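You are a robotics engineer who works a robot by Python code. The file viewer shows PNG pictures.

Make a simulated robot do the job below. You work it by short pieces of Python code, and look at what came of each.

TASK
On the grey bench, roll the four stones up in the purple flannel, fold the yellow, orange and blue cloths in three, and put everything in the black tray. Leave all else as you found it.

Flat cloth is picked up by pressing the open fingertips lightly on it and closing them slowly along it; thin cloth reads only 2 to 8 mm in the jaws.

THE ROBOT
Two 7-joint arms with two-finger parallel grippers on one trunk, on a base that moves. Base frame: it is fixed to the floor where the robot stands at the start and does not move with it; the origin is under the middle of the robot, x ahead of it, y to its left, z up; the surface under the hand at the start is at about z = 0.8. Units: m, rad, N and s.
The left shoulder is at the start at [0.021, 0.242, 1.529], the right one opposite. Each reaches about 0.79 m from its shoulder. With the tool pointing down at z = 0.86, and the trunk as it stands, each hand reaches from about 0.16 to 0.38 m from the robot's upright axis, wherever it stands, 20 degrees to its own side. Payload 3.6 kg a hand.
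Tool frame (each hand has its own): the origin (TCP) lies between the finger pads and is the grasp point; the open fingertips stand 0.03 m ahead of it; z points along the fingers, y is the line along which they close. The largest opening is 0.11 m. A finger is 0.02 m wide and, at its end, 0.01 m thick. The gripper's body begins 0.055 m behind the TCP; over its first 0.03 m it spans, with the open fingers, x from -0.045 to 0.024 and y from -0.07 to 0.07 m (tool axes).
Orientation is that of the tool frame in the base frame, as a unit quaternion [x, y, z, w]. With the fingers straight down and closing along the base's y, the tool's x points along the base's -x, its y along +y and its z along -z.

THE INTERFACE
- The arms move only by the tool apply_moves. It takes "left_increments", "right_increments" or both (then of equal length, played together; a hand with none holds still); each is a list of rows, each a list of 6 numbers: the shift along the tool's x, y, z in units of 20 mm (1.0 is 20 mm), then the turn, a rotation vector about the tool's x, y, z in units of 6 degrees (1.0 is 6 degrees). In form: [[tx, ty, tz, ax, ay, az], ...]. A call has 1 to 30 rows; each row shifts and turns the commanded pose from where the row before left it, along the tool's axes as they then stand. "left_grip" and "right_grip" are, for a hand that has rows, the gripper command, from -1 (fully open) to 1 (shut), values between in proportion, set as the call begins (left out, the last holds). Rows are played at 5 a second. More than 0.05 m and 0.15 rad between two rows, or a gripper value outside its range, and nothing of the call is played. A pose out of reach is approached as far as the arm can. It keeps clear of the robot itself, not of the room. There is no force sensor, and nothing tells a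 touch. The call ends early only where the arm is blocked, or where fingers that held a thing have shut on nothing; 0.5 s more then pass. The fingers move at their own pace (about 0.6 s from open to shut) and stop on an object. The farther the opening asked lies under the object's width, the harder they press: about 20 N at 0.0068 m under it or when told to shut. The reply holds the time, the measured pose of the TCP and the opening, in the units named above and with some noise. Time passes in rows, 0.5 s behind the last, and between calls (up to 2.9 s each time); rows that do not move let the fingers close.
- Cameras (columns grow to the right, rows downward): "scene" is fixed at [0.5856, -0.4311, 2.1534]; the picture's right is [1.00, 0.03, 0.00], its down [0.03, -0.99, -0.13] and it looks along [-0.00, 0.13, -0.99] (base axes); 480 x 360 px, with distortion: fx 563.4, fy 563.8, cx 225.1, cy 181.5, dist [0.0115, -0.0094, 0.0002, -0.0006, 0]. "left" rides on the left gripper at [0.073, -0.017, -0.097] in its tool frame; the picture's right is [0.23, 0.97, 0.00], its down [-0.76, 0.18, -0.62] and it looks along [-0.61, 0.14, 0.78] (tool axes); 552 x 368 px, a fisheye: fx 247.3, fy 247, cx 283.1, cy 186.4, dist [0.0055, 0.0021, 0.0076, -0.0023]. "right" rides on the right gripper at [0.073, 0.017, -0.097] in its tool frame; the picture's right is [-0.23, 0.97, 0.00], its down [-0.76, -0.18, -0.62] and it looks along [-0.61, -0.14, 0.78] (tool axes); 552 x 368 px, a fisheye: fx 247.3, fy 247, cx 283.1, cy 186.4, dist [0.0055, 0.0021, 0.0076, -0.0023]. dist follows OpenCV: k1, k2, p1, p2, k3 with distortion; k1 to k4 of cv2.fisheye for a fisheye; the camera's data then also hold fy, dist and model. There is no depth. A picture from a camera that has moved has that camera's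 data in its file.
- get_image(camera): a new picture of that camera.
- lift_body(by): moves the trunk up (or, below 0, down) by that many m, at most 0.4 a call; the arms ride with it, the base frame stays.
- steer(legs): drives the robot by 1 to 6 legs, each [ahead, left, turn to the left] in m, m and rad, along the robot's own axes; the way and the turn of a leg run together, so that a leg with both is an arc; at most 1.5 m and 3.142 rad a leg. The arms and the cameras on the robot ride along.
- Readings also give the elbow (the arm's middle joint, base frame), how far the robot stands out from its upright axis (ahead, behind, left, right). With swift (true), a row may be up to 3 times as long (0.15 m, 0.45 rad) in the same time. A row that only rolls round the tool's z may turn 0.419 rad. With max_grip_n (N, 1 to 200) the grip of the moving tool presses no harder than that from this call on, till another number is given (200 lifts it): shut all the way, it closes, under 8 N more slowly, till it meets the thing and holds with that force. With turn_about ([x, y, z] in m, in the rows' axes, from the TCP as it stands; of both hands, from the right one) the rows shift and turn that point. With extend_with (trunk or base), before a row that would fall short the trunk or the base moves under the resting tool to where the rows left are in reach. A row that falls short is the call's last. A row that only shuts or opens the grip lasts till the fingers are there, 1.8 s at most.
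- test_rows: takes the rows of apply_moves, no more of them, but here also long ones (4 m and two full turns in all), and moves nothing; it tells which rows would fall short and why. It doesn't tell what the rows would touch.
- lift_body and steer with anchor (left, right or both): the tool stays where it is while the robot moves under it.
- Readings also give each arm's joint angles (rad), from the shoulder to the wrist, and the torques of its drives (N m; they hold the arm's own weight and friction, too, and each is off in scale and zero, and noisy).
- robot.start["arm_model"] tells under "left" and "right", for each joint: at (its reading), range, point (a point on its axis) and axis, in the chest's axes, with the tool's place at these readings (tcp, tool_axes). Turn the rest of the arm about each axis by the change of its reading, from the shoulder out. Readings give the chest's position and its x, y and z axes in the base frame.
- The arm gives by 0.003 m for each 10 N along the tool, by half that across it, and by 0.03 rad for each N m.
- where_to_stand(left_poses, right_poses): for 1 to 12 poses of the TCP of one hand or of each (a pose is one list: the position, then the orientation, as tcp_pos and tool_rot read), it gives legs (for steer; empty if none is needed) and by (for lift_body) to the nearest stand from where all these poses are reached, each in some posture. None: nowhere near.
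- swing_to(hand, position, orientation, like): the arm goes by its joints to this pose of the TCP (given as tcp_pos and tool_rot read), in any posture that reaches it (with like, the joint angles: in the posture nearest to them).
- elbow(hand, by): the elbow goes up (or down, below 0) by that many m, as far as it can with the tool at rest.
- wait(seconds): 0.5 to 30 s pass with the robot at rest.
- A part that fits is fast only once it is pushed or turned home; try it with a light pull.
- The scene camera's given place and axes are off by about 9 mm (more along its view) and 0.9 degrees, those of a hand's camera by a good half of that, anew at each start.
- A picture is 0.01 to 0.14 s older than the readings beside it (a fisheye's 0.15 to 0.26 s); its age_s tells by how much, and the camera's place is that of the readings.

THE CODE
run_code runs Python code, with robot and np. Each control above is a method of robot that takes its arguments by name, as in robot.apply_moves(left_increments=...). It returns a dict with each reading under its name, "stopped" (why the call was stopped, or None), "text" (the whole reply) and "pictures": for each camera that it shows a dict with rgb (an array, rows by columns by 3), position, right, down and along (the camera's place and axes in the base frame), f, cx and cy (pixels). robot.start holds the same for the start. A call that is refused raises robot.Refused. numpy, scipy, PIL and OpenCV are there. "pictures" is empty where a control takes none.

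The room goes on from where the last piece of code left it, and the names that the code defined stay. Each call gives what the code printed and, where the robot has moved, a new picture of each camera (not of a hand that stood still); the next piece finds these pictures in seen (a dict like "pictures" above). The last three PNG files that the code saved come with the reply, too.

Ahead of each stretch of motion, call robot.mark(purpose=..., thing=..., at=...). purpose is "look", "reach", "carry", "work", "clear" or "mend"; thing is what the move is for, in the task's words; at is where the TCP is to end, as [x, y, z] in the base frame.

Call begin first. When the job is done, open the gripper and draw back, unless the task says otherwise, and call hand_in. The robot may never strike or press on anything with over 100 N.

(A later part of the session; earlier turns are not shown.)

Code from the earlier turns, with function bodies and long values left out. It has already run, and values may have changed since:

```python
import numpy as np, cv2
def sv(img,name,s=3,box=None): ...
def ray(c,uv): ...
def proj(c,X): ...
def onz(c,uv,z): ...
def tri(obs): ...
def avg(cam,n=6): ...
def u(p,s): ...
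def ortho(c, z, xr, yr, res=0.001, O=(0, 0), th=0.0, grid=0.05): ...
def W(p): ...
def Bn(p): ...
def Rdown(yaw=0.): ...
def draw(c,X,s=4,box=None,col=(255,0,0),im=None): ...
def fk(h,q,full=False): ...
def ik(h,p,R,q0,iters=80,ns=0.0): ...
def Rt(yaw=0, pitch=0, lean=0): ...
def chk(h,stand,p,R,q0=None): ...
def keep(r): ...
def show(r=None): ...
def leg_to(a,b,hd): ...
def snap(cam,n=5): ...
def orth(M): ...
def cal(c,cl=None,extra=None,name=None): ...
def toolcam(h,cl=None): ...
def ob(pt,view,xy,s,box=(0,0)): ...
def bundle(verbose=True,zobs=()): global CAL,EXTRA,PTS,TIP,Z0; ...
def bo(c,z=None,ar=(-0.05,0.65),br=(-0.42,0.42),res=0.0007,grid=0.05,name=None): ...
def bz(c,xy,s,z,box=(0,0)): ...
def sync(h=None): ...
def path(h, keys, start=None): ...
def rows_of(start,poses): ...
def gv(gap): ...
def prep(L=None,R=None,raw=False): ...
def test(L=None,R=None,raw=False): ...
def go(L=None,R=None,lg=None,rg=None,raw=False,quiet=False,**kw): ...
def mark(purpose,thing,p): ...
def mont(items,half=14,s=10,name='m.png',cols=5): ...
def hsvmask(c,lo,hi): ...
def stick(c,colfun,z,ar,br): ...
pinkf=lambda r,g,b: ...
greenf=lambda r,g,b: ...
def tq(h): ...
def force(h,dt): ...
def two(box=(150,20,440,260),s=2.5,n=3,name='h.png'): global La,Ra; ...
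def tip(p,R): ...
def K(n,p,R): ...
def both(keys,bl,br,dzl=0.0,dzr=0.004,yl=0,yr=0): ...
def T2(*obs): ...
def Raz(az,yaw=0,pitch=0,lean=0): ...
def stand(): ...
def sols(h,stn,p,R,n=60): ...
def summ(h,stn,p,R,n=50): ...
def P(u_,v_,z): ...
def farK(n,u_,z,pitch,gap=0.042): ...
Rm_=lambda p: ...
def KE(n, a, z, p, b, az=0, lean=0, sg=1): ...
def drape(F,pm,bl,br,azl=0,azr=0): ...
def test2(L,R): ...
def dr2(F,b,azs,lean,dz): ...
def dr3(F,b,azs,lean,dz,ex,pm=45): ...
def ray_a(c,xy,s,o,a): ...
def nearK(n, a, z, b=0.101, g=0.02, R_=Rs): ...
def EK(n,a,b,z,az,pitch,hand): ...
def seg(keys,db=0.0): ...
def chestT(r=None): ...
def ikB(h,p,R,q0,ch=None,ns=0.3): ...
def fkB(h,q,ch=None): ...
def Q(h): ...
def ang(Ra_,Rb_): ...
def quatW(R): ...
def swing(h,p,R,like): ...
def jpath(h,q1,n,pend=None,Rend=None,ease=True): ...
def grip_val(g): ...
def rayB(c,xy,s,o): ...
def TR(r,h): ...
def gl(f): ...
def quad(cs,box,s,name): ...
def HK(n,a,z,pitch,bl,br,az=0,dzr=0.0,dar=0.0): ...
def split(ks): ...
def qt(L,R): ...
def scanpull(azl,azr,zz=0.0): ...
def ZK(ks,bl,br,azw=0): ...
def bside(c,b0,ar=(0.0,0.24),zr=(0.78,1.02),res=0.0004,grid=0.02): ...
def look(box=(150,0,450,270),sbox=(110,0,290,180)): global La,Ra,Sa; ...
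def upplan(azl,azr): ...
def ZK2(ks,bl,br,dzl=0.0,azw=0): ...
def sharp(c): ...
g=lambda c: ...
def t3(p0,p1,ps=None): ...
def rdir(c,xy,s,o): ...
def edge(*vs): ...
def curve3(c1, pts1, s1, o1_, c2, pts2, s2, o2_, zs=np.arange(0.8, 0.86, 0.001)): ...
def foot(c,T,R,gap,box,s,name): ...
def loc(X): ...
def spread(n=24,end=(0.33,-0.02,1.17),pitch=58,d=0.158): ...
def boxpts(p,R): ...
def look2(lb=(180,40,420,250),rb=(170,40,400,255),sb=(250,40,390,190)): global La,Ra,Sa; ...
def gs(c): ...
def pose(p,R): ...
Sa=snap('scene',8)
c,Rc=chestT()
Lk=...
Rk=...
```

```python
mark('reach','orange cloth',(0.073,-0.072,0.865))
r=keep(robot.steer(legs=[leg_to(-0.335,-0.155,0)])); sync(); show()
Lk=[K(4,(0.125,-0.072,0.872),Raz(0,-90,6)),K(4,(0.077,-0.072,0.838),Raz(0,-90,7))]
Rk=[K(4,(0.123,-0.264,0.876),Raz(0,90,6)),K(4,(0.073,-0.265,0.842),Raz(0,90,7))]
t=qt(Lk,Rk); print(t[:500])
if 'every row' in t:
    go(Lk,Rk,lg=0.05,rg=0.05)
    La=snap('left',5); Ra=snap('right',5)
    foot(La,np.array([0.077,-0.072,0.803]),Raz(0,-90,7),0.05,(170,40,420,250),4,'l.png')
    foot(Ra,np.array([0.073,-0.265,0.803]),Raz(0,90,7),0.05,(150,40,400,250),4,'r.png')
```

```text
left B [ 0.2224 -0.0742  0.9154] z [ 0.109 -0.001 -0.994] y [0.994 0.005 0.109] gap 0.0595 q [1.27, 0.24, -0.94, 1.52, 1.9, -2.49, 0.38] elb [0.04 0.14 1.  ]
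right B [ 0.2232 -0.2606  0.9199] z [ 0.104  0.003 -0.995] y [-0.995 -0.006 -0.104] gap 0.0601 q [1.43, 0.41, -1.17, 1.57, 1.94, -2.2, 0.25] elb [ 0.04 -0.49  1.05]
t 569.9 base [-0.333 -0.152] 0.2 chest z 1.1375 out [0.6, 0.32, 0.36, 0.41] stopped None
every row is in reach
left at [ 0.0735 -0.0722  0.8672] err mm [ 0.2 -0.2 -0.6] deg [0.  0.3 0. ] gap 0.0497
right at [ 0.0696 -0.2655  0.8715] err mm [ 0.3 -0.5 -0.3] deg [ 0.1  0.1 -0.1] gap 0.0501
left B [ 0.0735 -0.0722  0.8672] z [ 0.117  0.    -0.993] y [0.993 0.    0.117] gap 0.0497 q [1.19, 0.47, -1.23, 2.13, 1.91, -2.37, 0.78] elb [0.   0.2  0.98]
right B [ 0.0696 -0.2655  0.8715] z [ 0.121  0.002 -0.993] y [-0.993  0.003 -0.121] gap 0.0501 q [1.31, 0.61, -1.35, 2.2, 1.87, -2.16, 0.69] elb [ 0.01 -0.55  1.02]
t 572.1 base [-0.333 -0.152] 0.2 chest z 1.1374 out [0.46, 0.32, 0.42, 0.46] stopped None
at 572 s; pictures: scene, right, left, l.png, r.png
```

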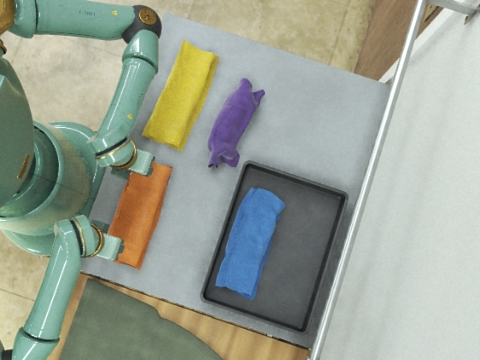

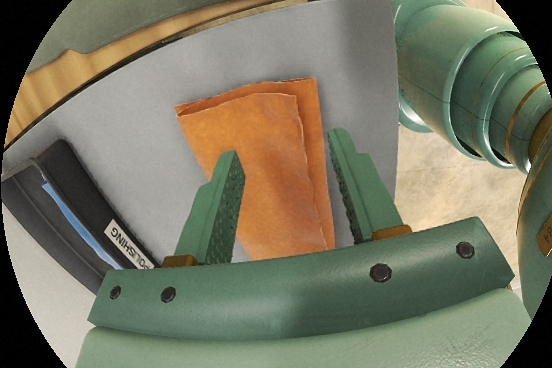

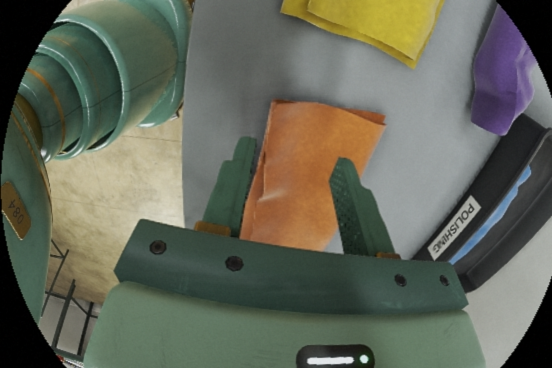

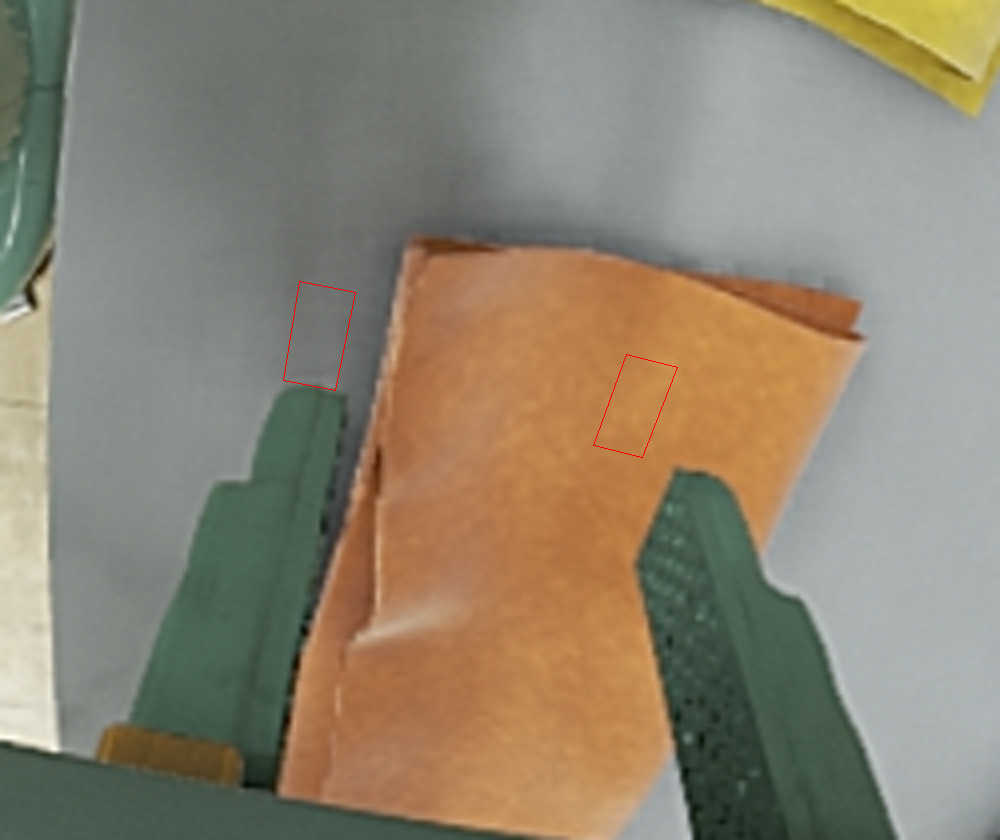

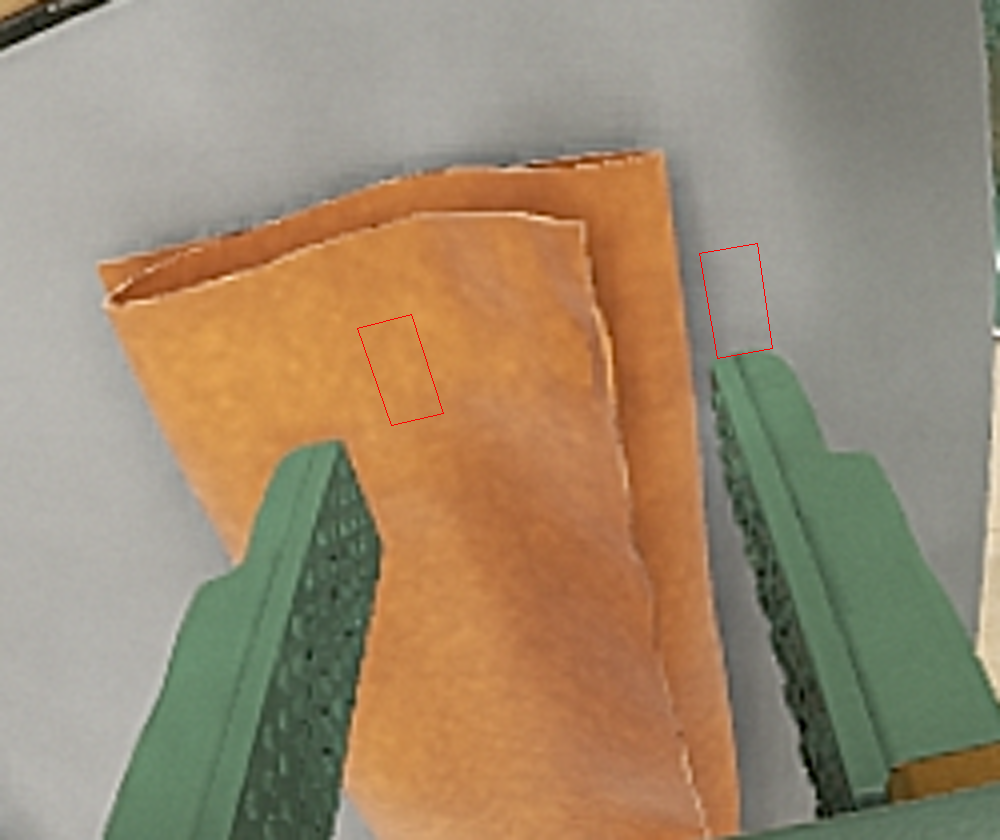

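```python
mark('reach','orange cloth',(0.081,-0.070,0.832))
Lk=[K(5,(0.084,-0.070,0.8015),Raz(0,-90,6.5))]
Rk=[K(5,(0.0755,-0.268,0.8055),Raz(0,90,6.5))]
go(Lk,Rk,lg=0.056,rg=0.056,quiet=True)
look2((170,40,420,250),(150,40,400,250),(80,130,200,290))
```

```text
left at [ 0.0802 -0.0705  0.8331] err mm [-0.4 -0.5  1.8] deg [ 0.   0.2 -0.1] gap 0.0555
right at [ 0.0722 -0.2679  0.8362] err mm [0.1 0.1 0.9] deg [ 0.1  0.  -0.1] gap 0.0556
at 574 s; pictures: scene, right, left, l.png, r.png, s.png
```

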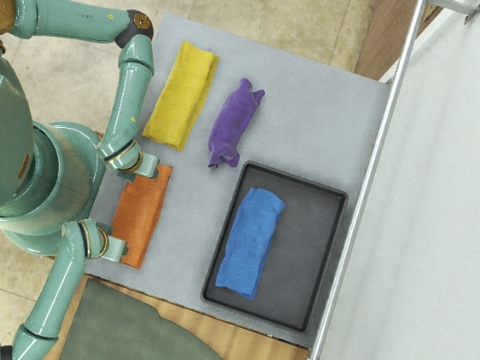

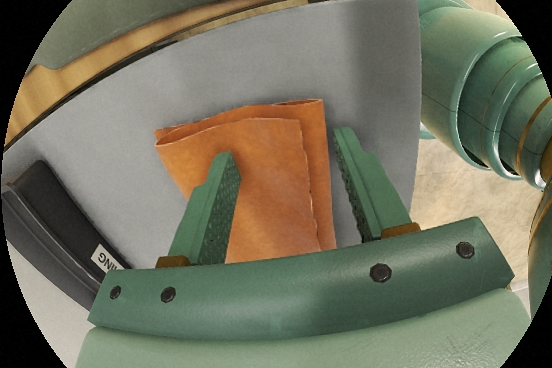

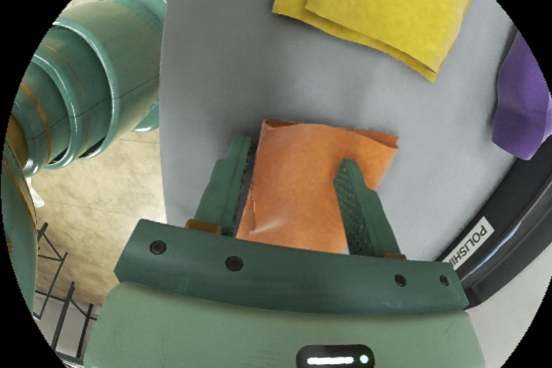

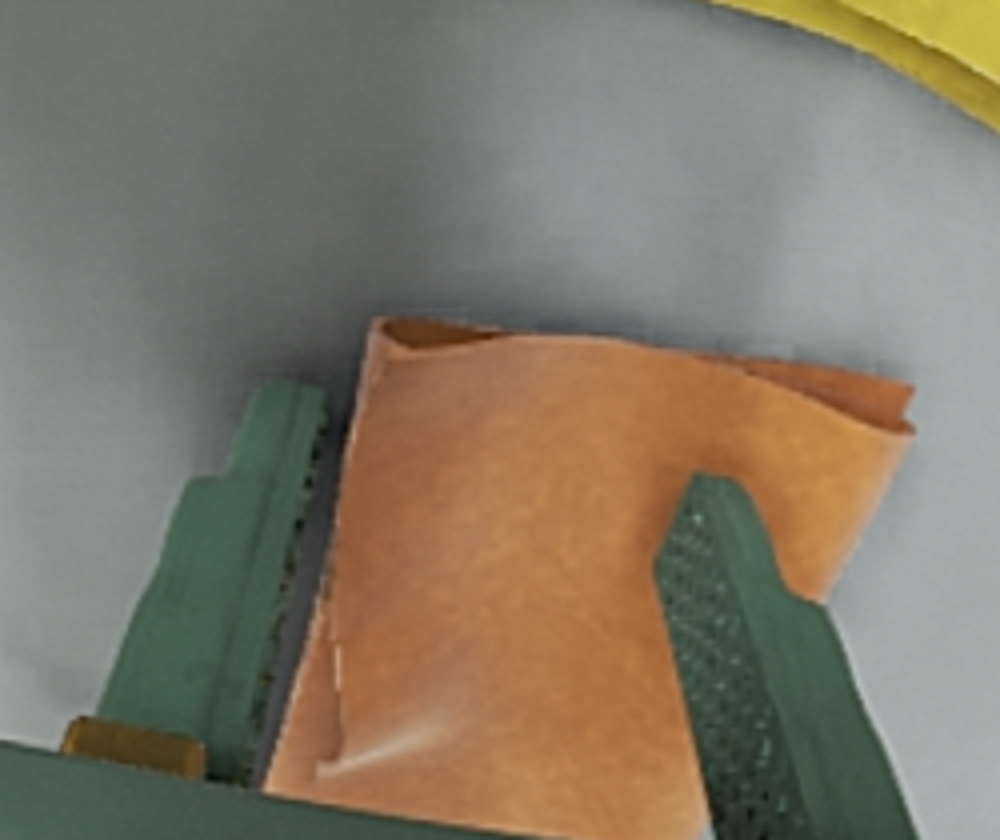

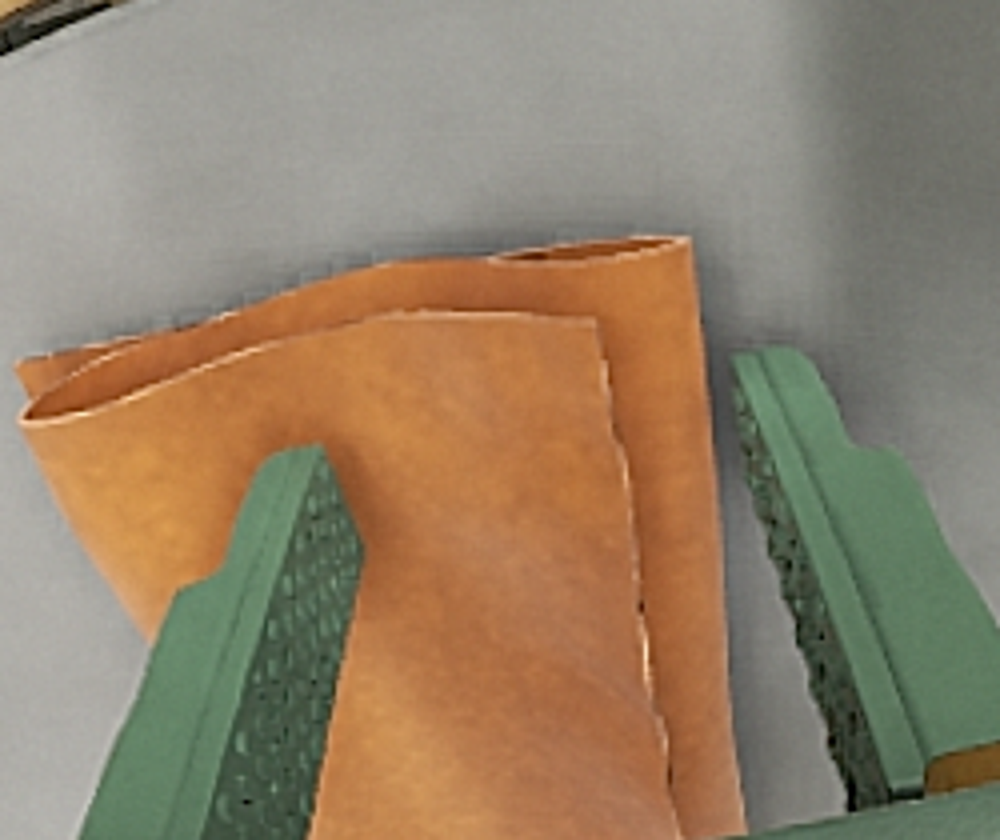

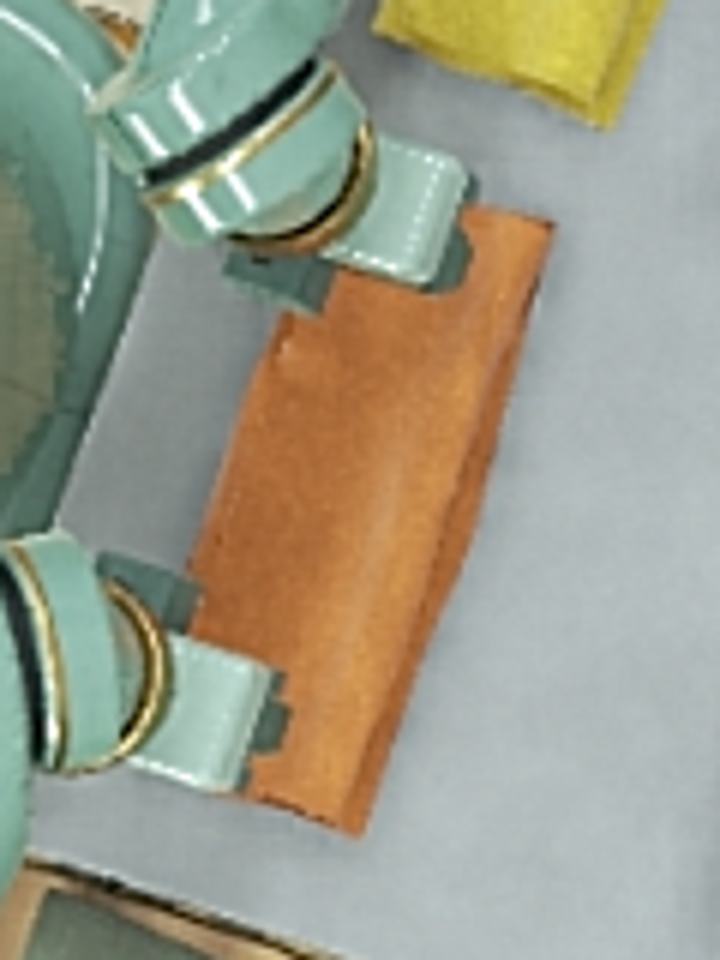

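```python
mark('reach','orange cloth',(0.095,-0.070,0.832))
Lk=[K(8,(0.100,-0.070,0.8015),Raz(0,-90,10)),(2,None,None)]
Rk=[K(8,(0.091,-0.268,0.8052),Raz(0,90,10)),(2,None,None)]
go(Lk,Rk,lg=0,rg=0,max_grip_n=7.5,quiet=True)
look2((170,40,420,250),(150,40,400,250),(80,130,200,290))
```

```text
left at [ 0.095  -0.0696  0.8324] err mm [0.2 0.4 1.4] deg [-0.1  0.4 -0. ] gap 0.0237
right at [ 0.0857 -0.2684  0.8354] err mm [-0.1 -0.4  0.7] deg [ 0.2 -0.3  0.2] gap 0.0159
at 577 s; pictures: scene, right, left, l.png, r.png, s.png
```

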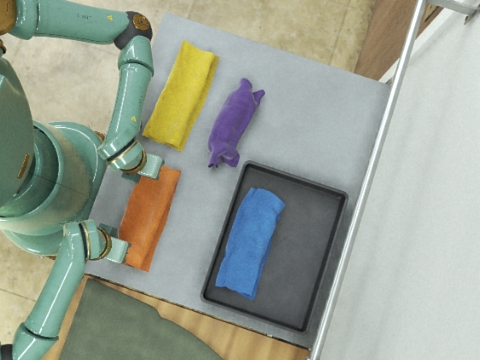

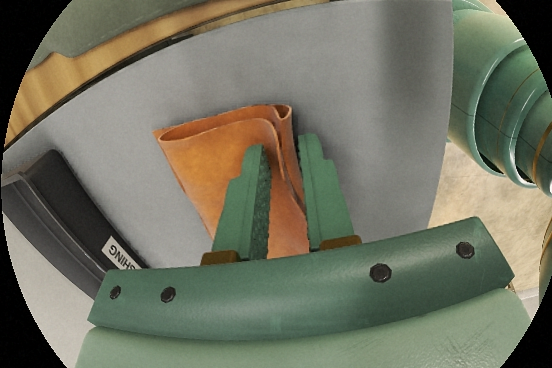

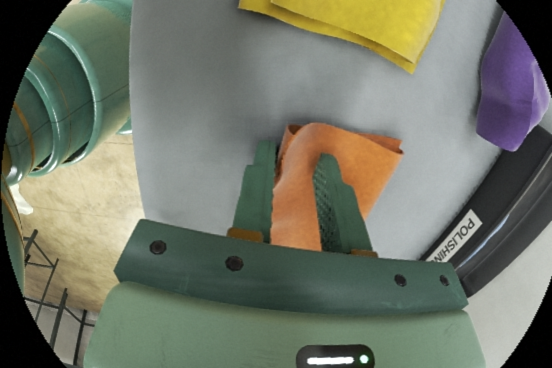

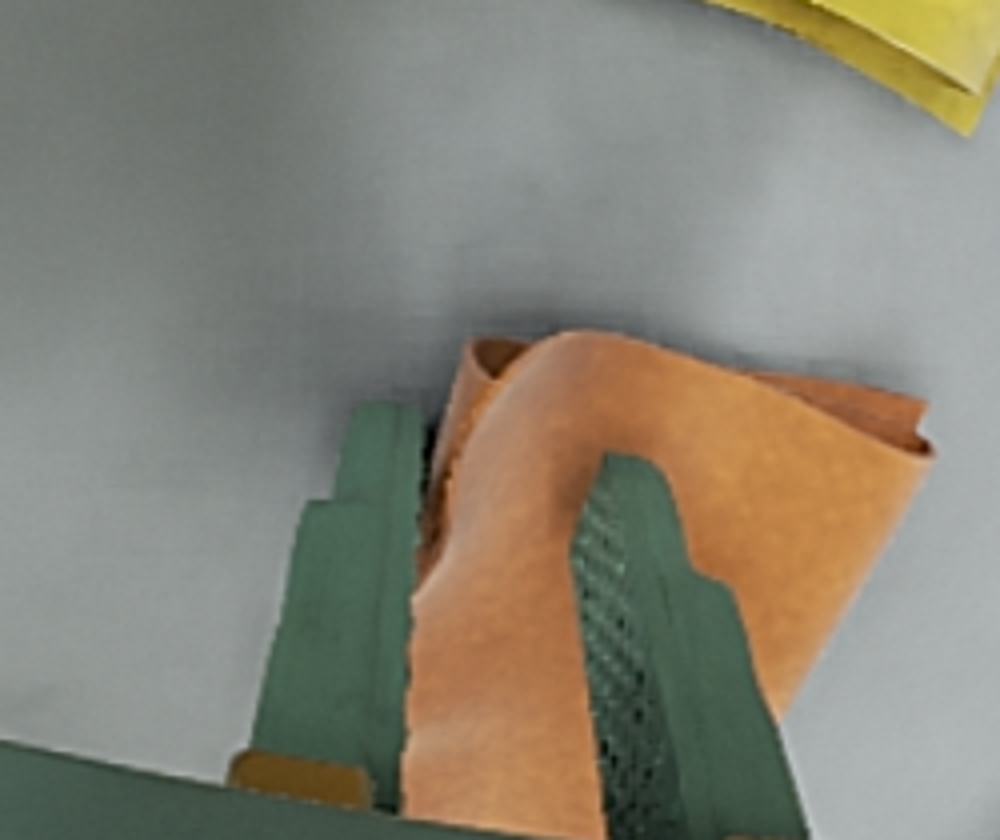

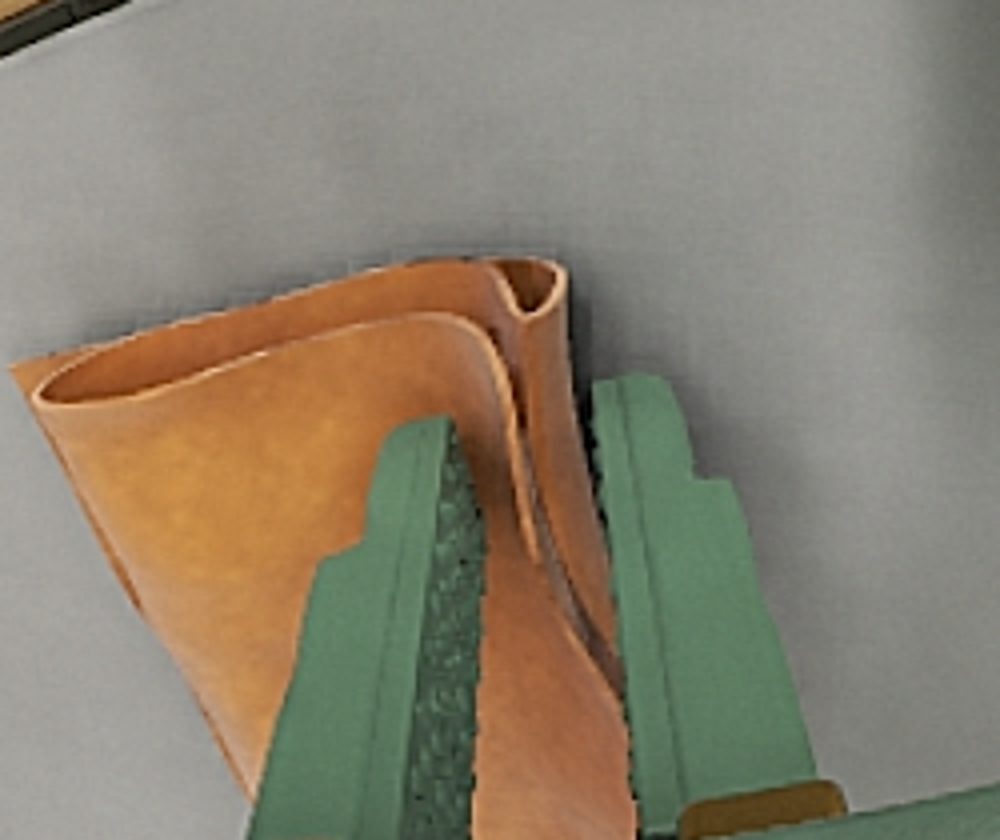

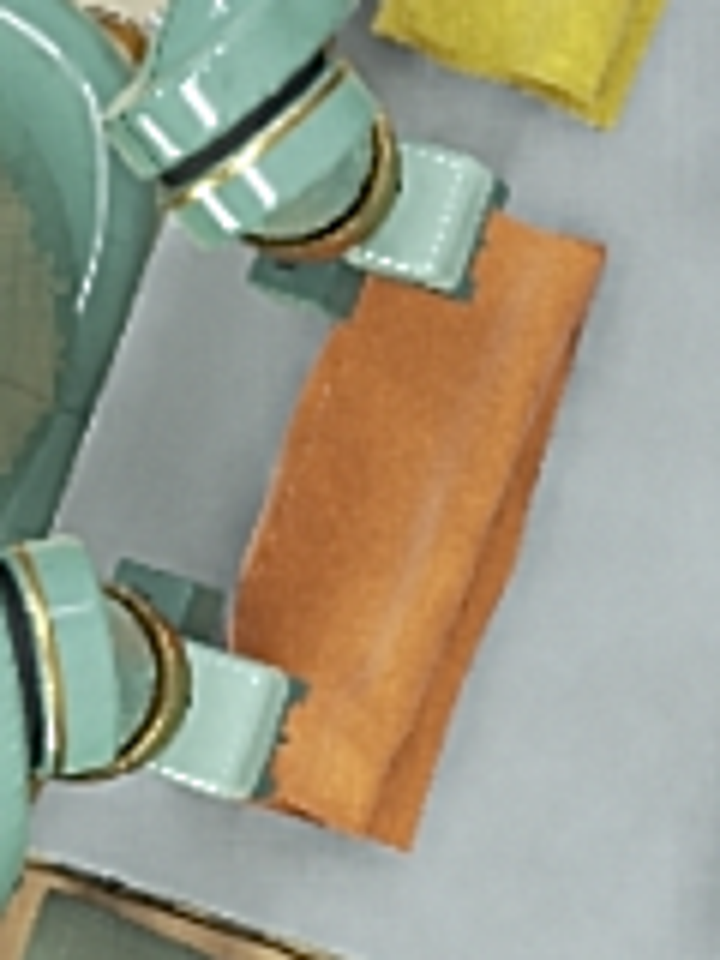

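```python
mark('reach','orange cloth',(0.093,-0.070,0.832))
Lk=[K(3,(0.098,-0.070,0.8010),Raz(0,-90,10))]
Rk=[K(3,(0.090,-0.268,0.8044),Raz(0,90,10))]
go(Lk,Rk,lg=0,rg=0,max_grip_n=20,quiet=True)
look2((170,40,420,250),(150,40,400,250),(80,130,200,290))
```

```text
left at [ 0.0933 -0.0704  0.8326] err mm [ 0.5 -0.4  2.1] deg [-0.1 -0.1 -0.1] gap 0.0075
right at [ 0.0856 -0.2677  0.8371] err mm [0.8 0.3 3.2] deg [ 0.1 -0.7  0.2] gap 0.0082
at 578 s; pictures: scene, right, left, l.png, r.png, s.png
```

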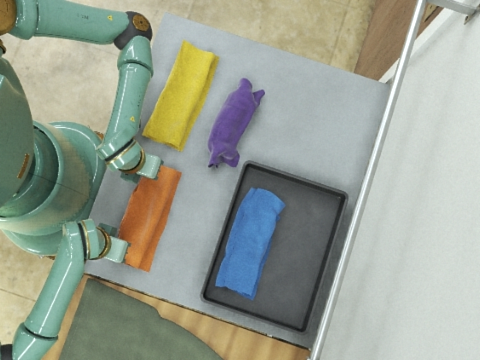

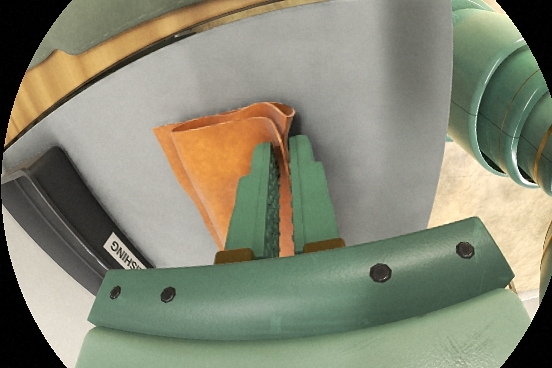

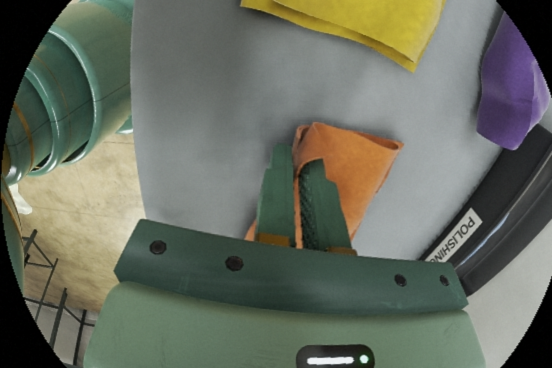

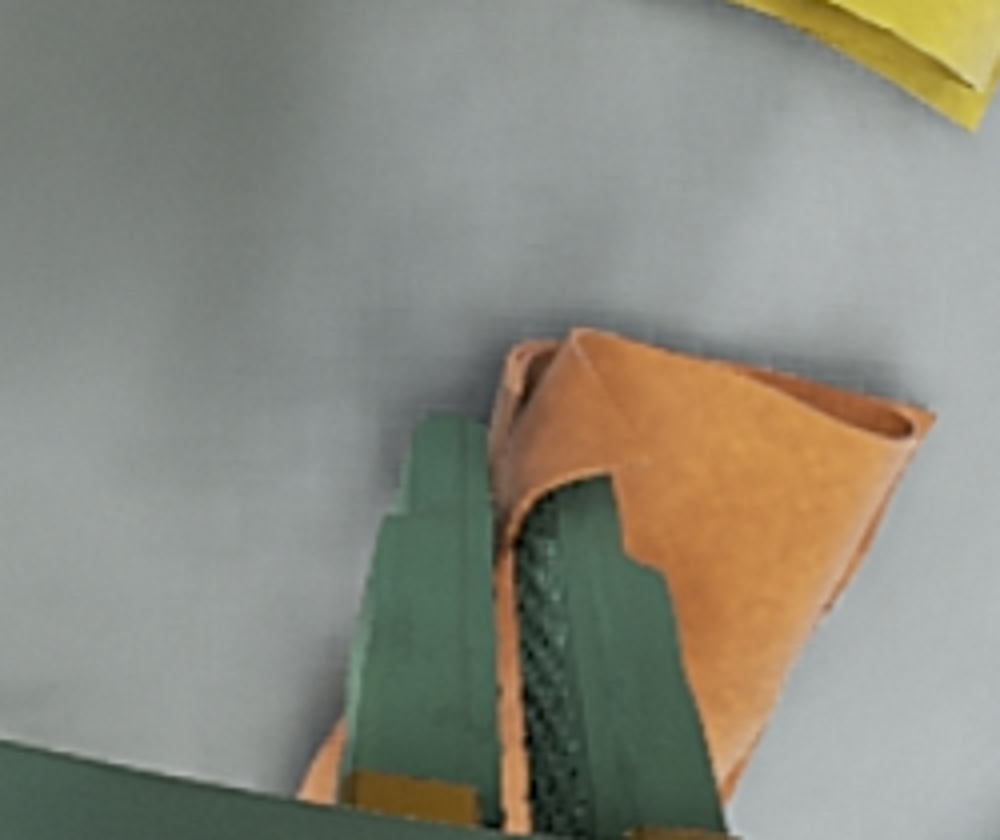

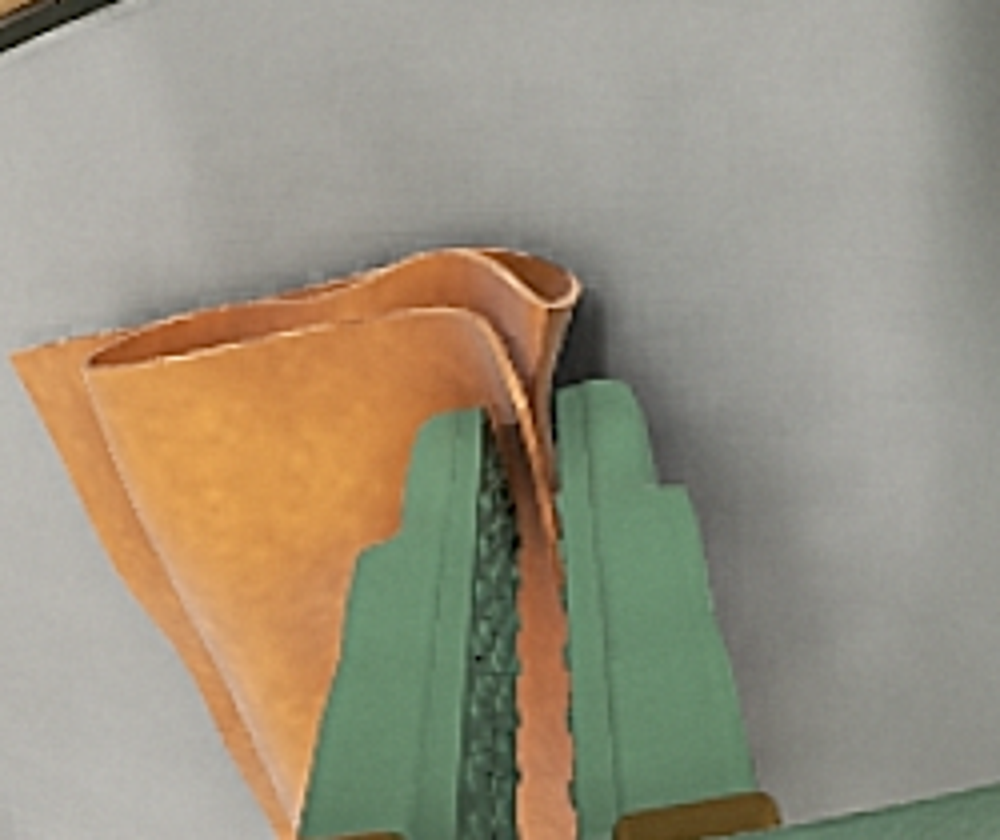

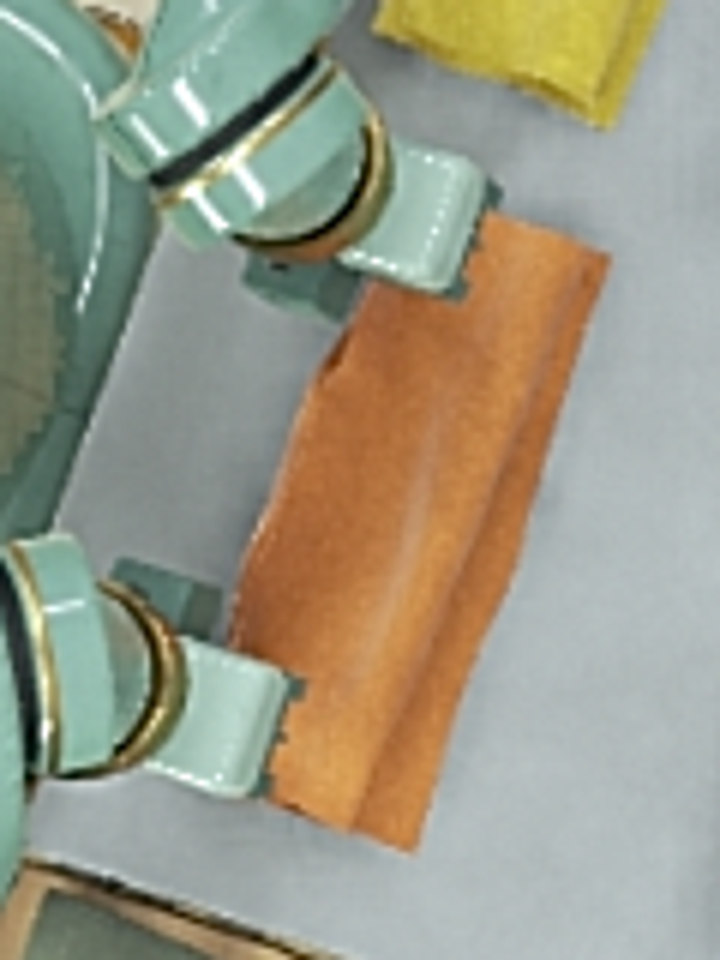

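```python
mark('carry','orange cloth',(0.100,-0.070,0.875))
Lk=[K(6,(0.108,-0.070,0.846),Raz(0,-90,16))]
Rk=[K(6,(0.103,-0.268,0.850),Raz(0,90,16))]
print(qt(Lk,Rk)[:200])
go(Lk,Rk,quiet=True)
look2((170,20,420,250),(150,20,400,250),(80,130,200,290))
```

```text
every row is in reach
left at [ 0.1001 -0.0695  0.8751] err mm [0.3 0.5 0.3] deg [-0.2  0.3 -0.1] gap 0.0032
right at [ 0.0955 -0.2678  0.8786] err mm [ 0.8  0.2 -0.2] deg [0.2 0.2 0.3] gap 0.0032
at 579 s; pictures: scene, right, left, l.png, r.png, s.png
```

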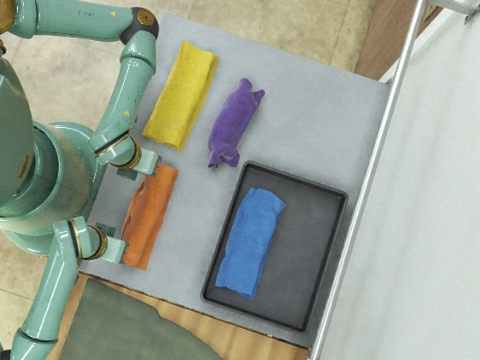

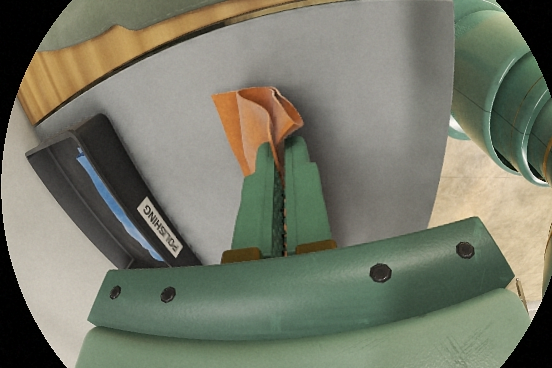

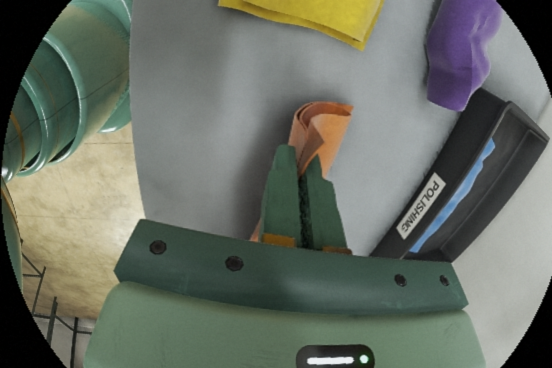

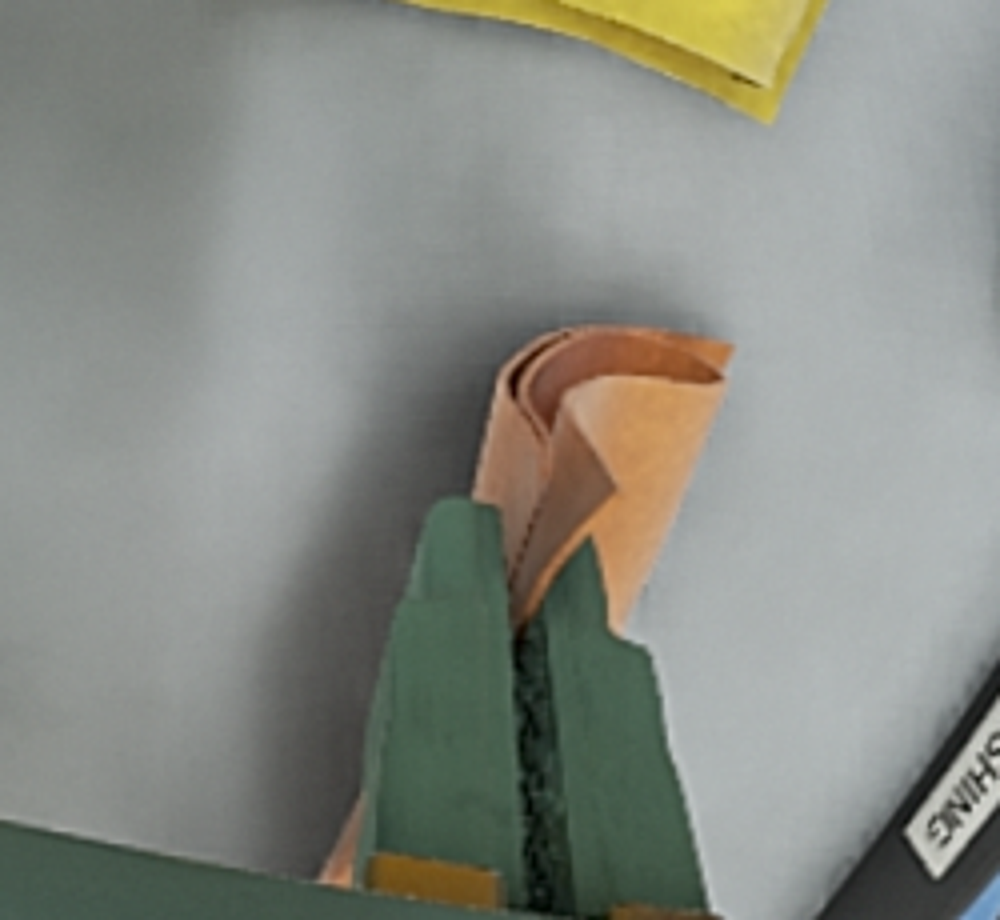

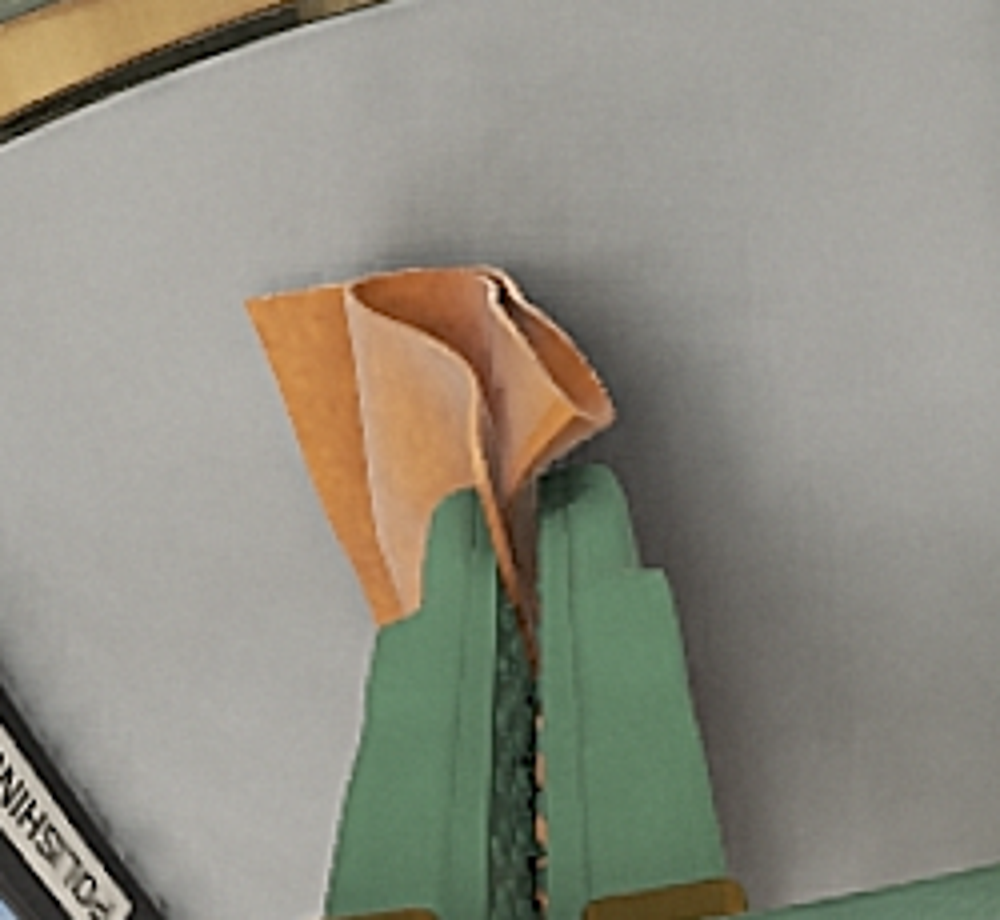

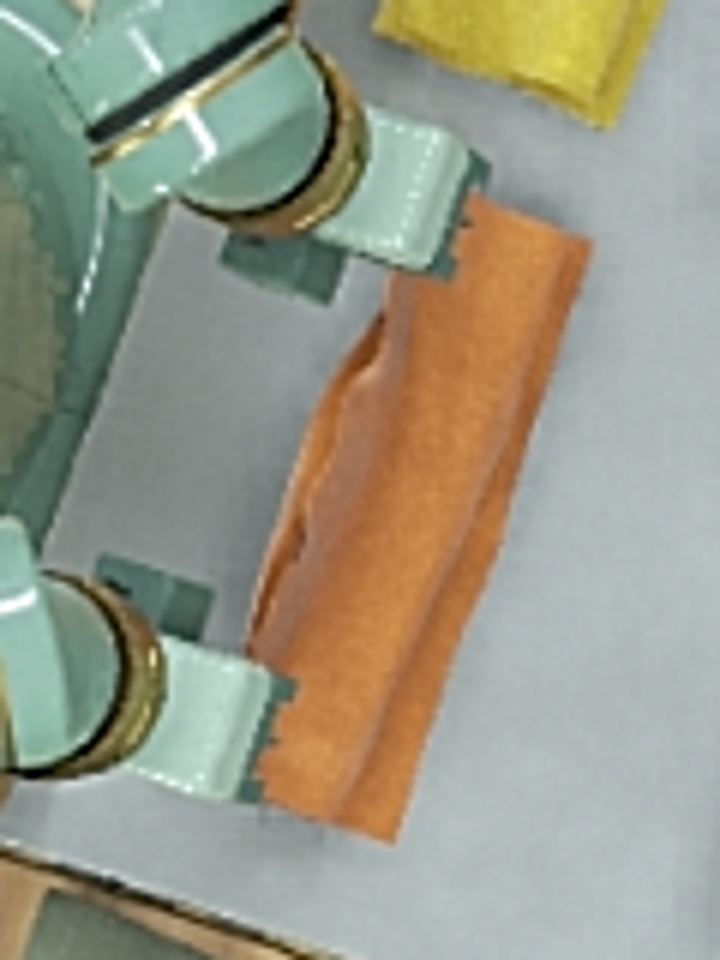

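```python
mark('carry','orange cloth',(0.26,-0.05,0.985))
Lk=[K(5,(0.140,-0.066,0.900),Raz(0,-90,24)),K(7,(0.270,-0.050,0.962),Raz(0,-90,36))]
Rk=[K(5,(0.138,-0.264,0.904),Raz(0,90,24)),K(7,(0.270,-0.248,0.966),Raz(0,90,36))]
t=qt(Lk,Rk); print(t[:400])
if 'every row' in t:
    go(Lk,Rk)
    look2((170,20,420,250),(150,20,400,250),(130,130,300,310))
```

```text
every row is in reach
left at [ 0.2529 -0.0499  0.9857] err mm [ 0.6  0.1 -0.6] deg [ 0.  -0.   0.1] gap 0.0032
right at [ 0.2525 -0.2479  0.9902] err mm [ 0.2  0.1 -0.1] deg [0.2 0.2 0.1] gap 0.0032
left B [ 0.2529 -0.0499  0.9857] z [ 0.588  0.002 -0.809] y [0.809 0.002 0.588] gap 0.0032 q [1.26, 0.37, -0.92, 1.85, 1.4, -2.26, 0.23] elb [0.03 0.18 1.  ]
right B [ 0.2525 -0.2479  0.9902] z [ 0.585  0.004 -0.811] y [-0.811  0.    -0.585] gap 0.0032 q [1.45, 0.44, -1.15, 1.84, 1.47, -2.09, 0.3] elb [ 0.04 -0.5   1.05]
t 582.1 base [-0.333 -0.152] 0.2 chest z 1.1379 out [0.61, 0.32, 0.4, 0.42] stopped None
at 583 s; pictures: scene, right, left, l.png, r.png, s.png
```

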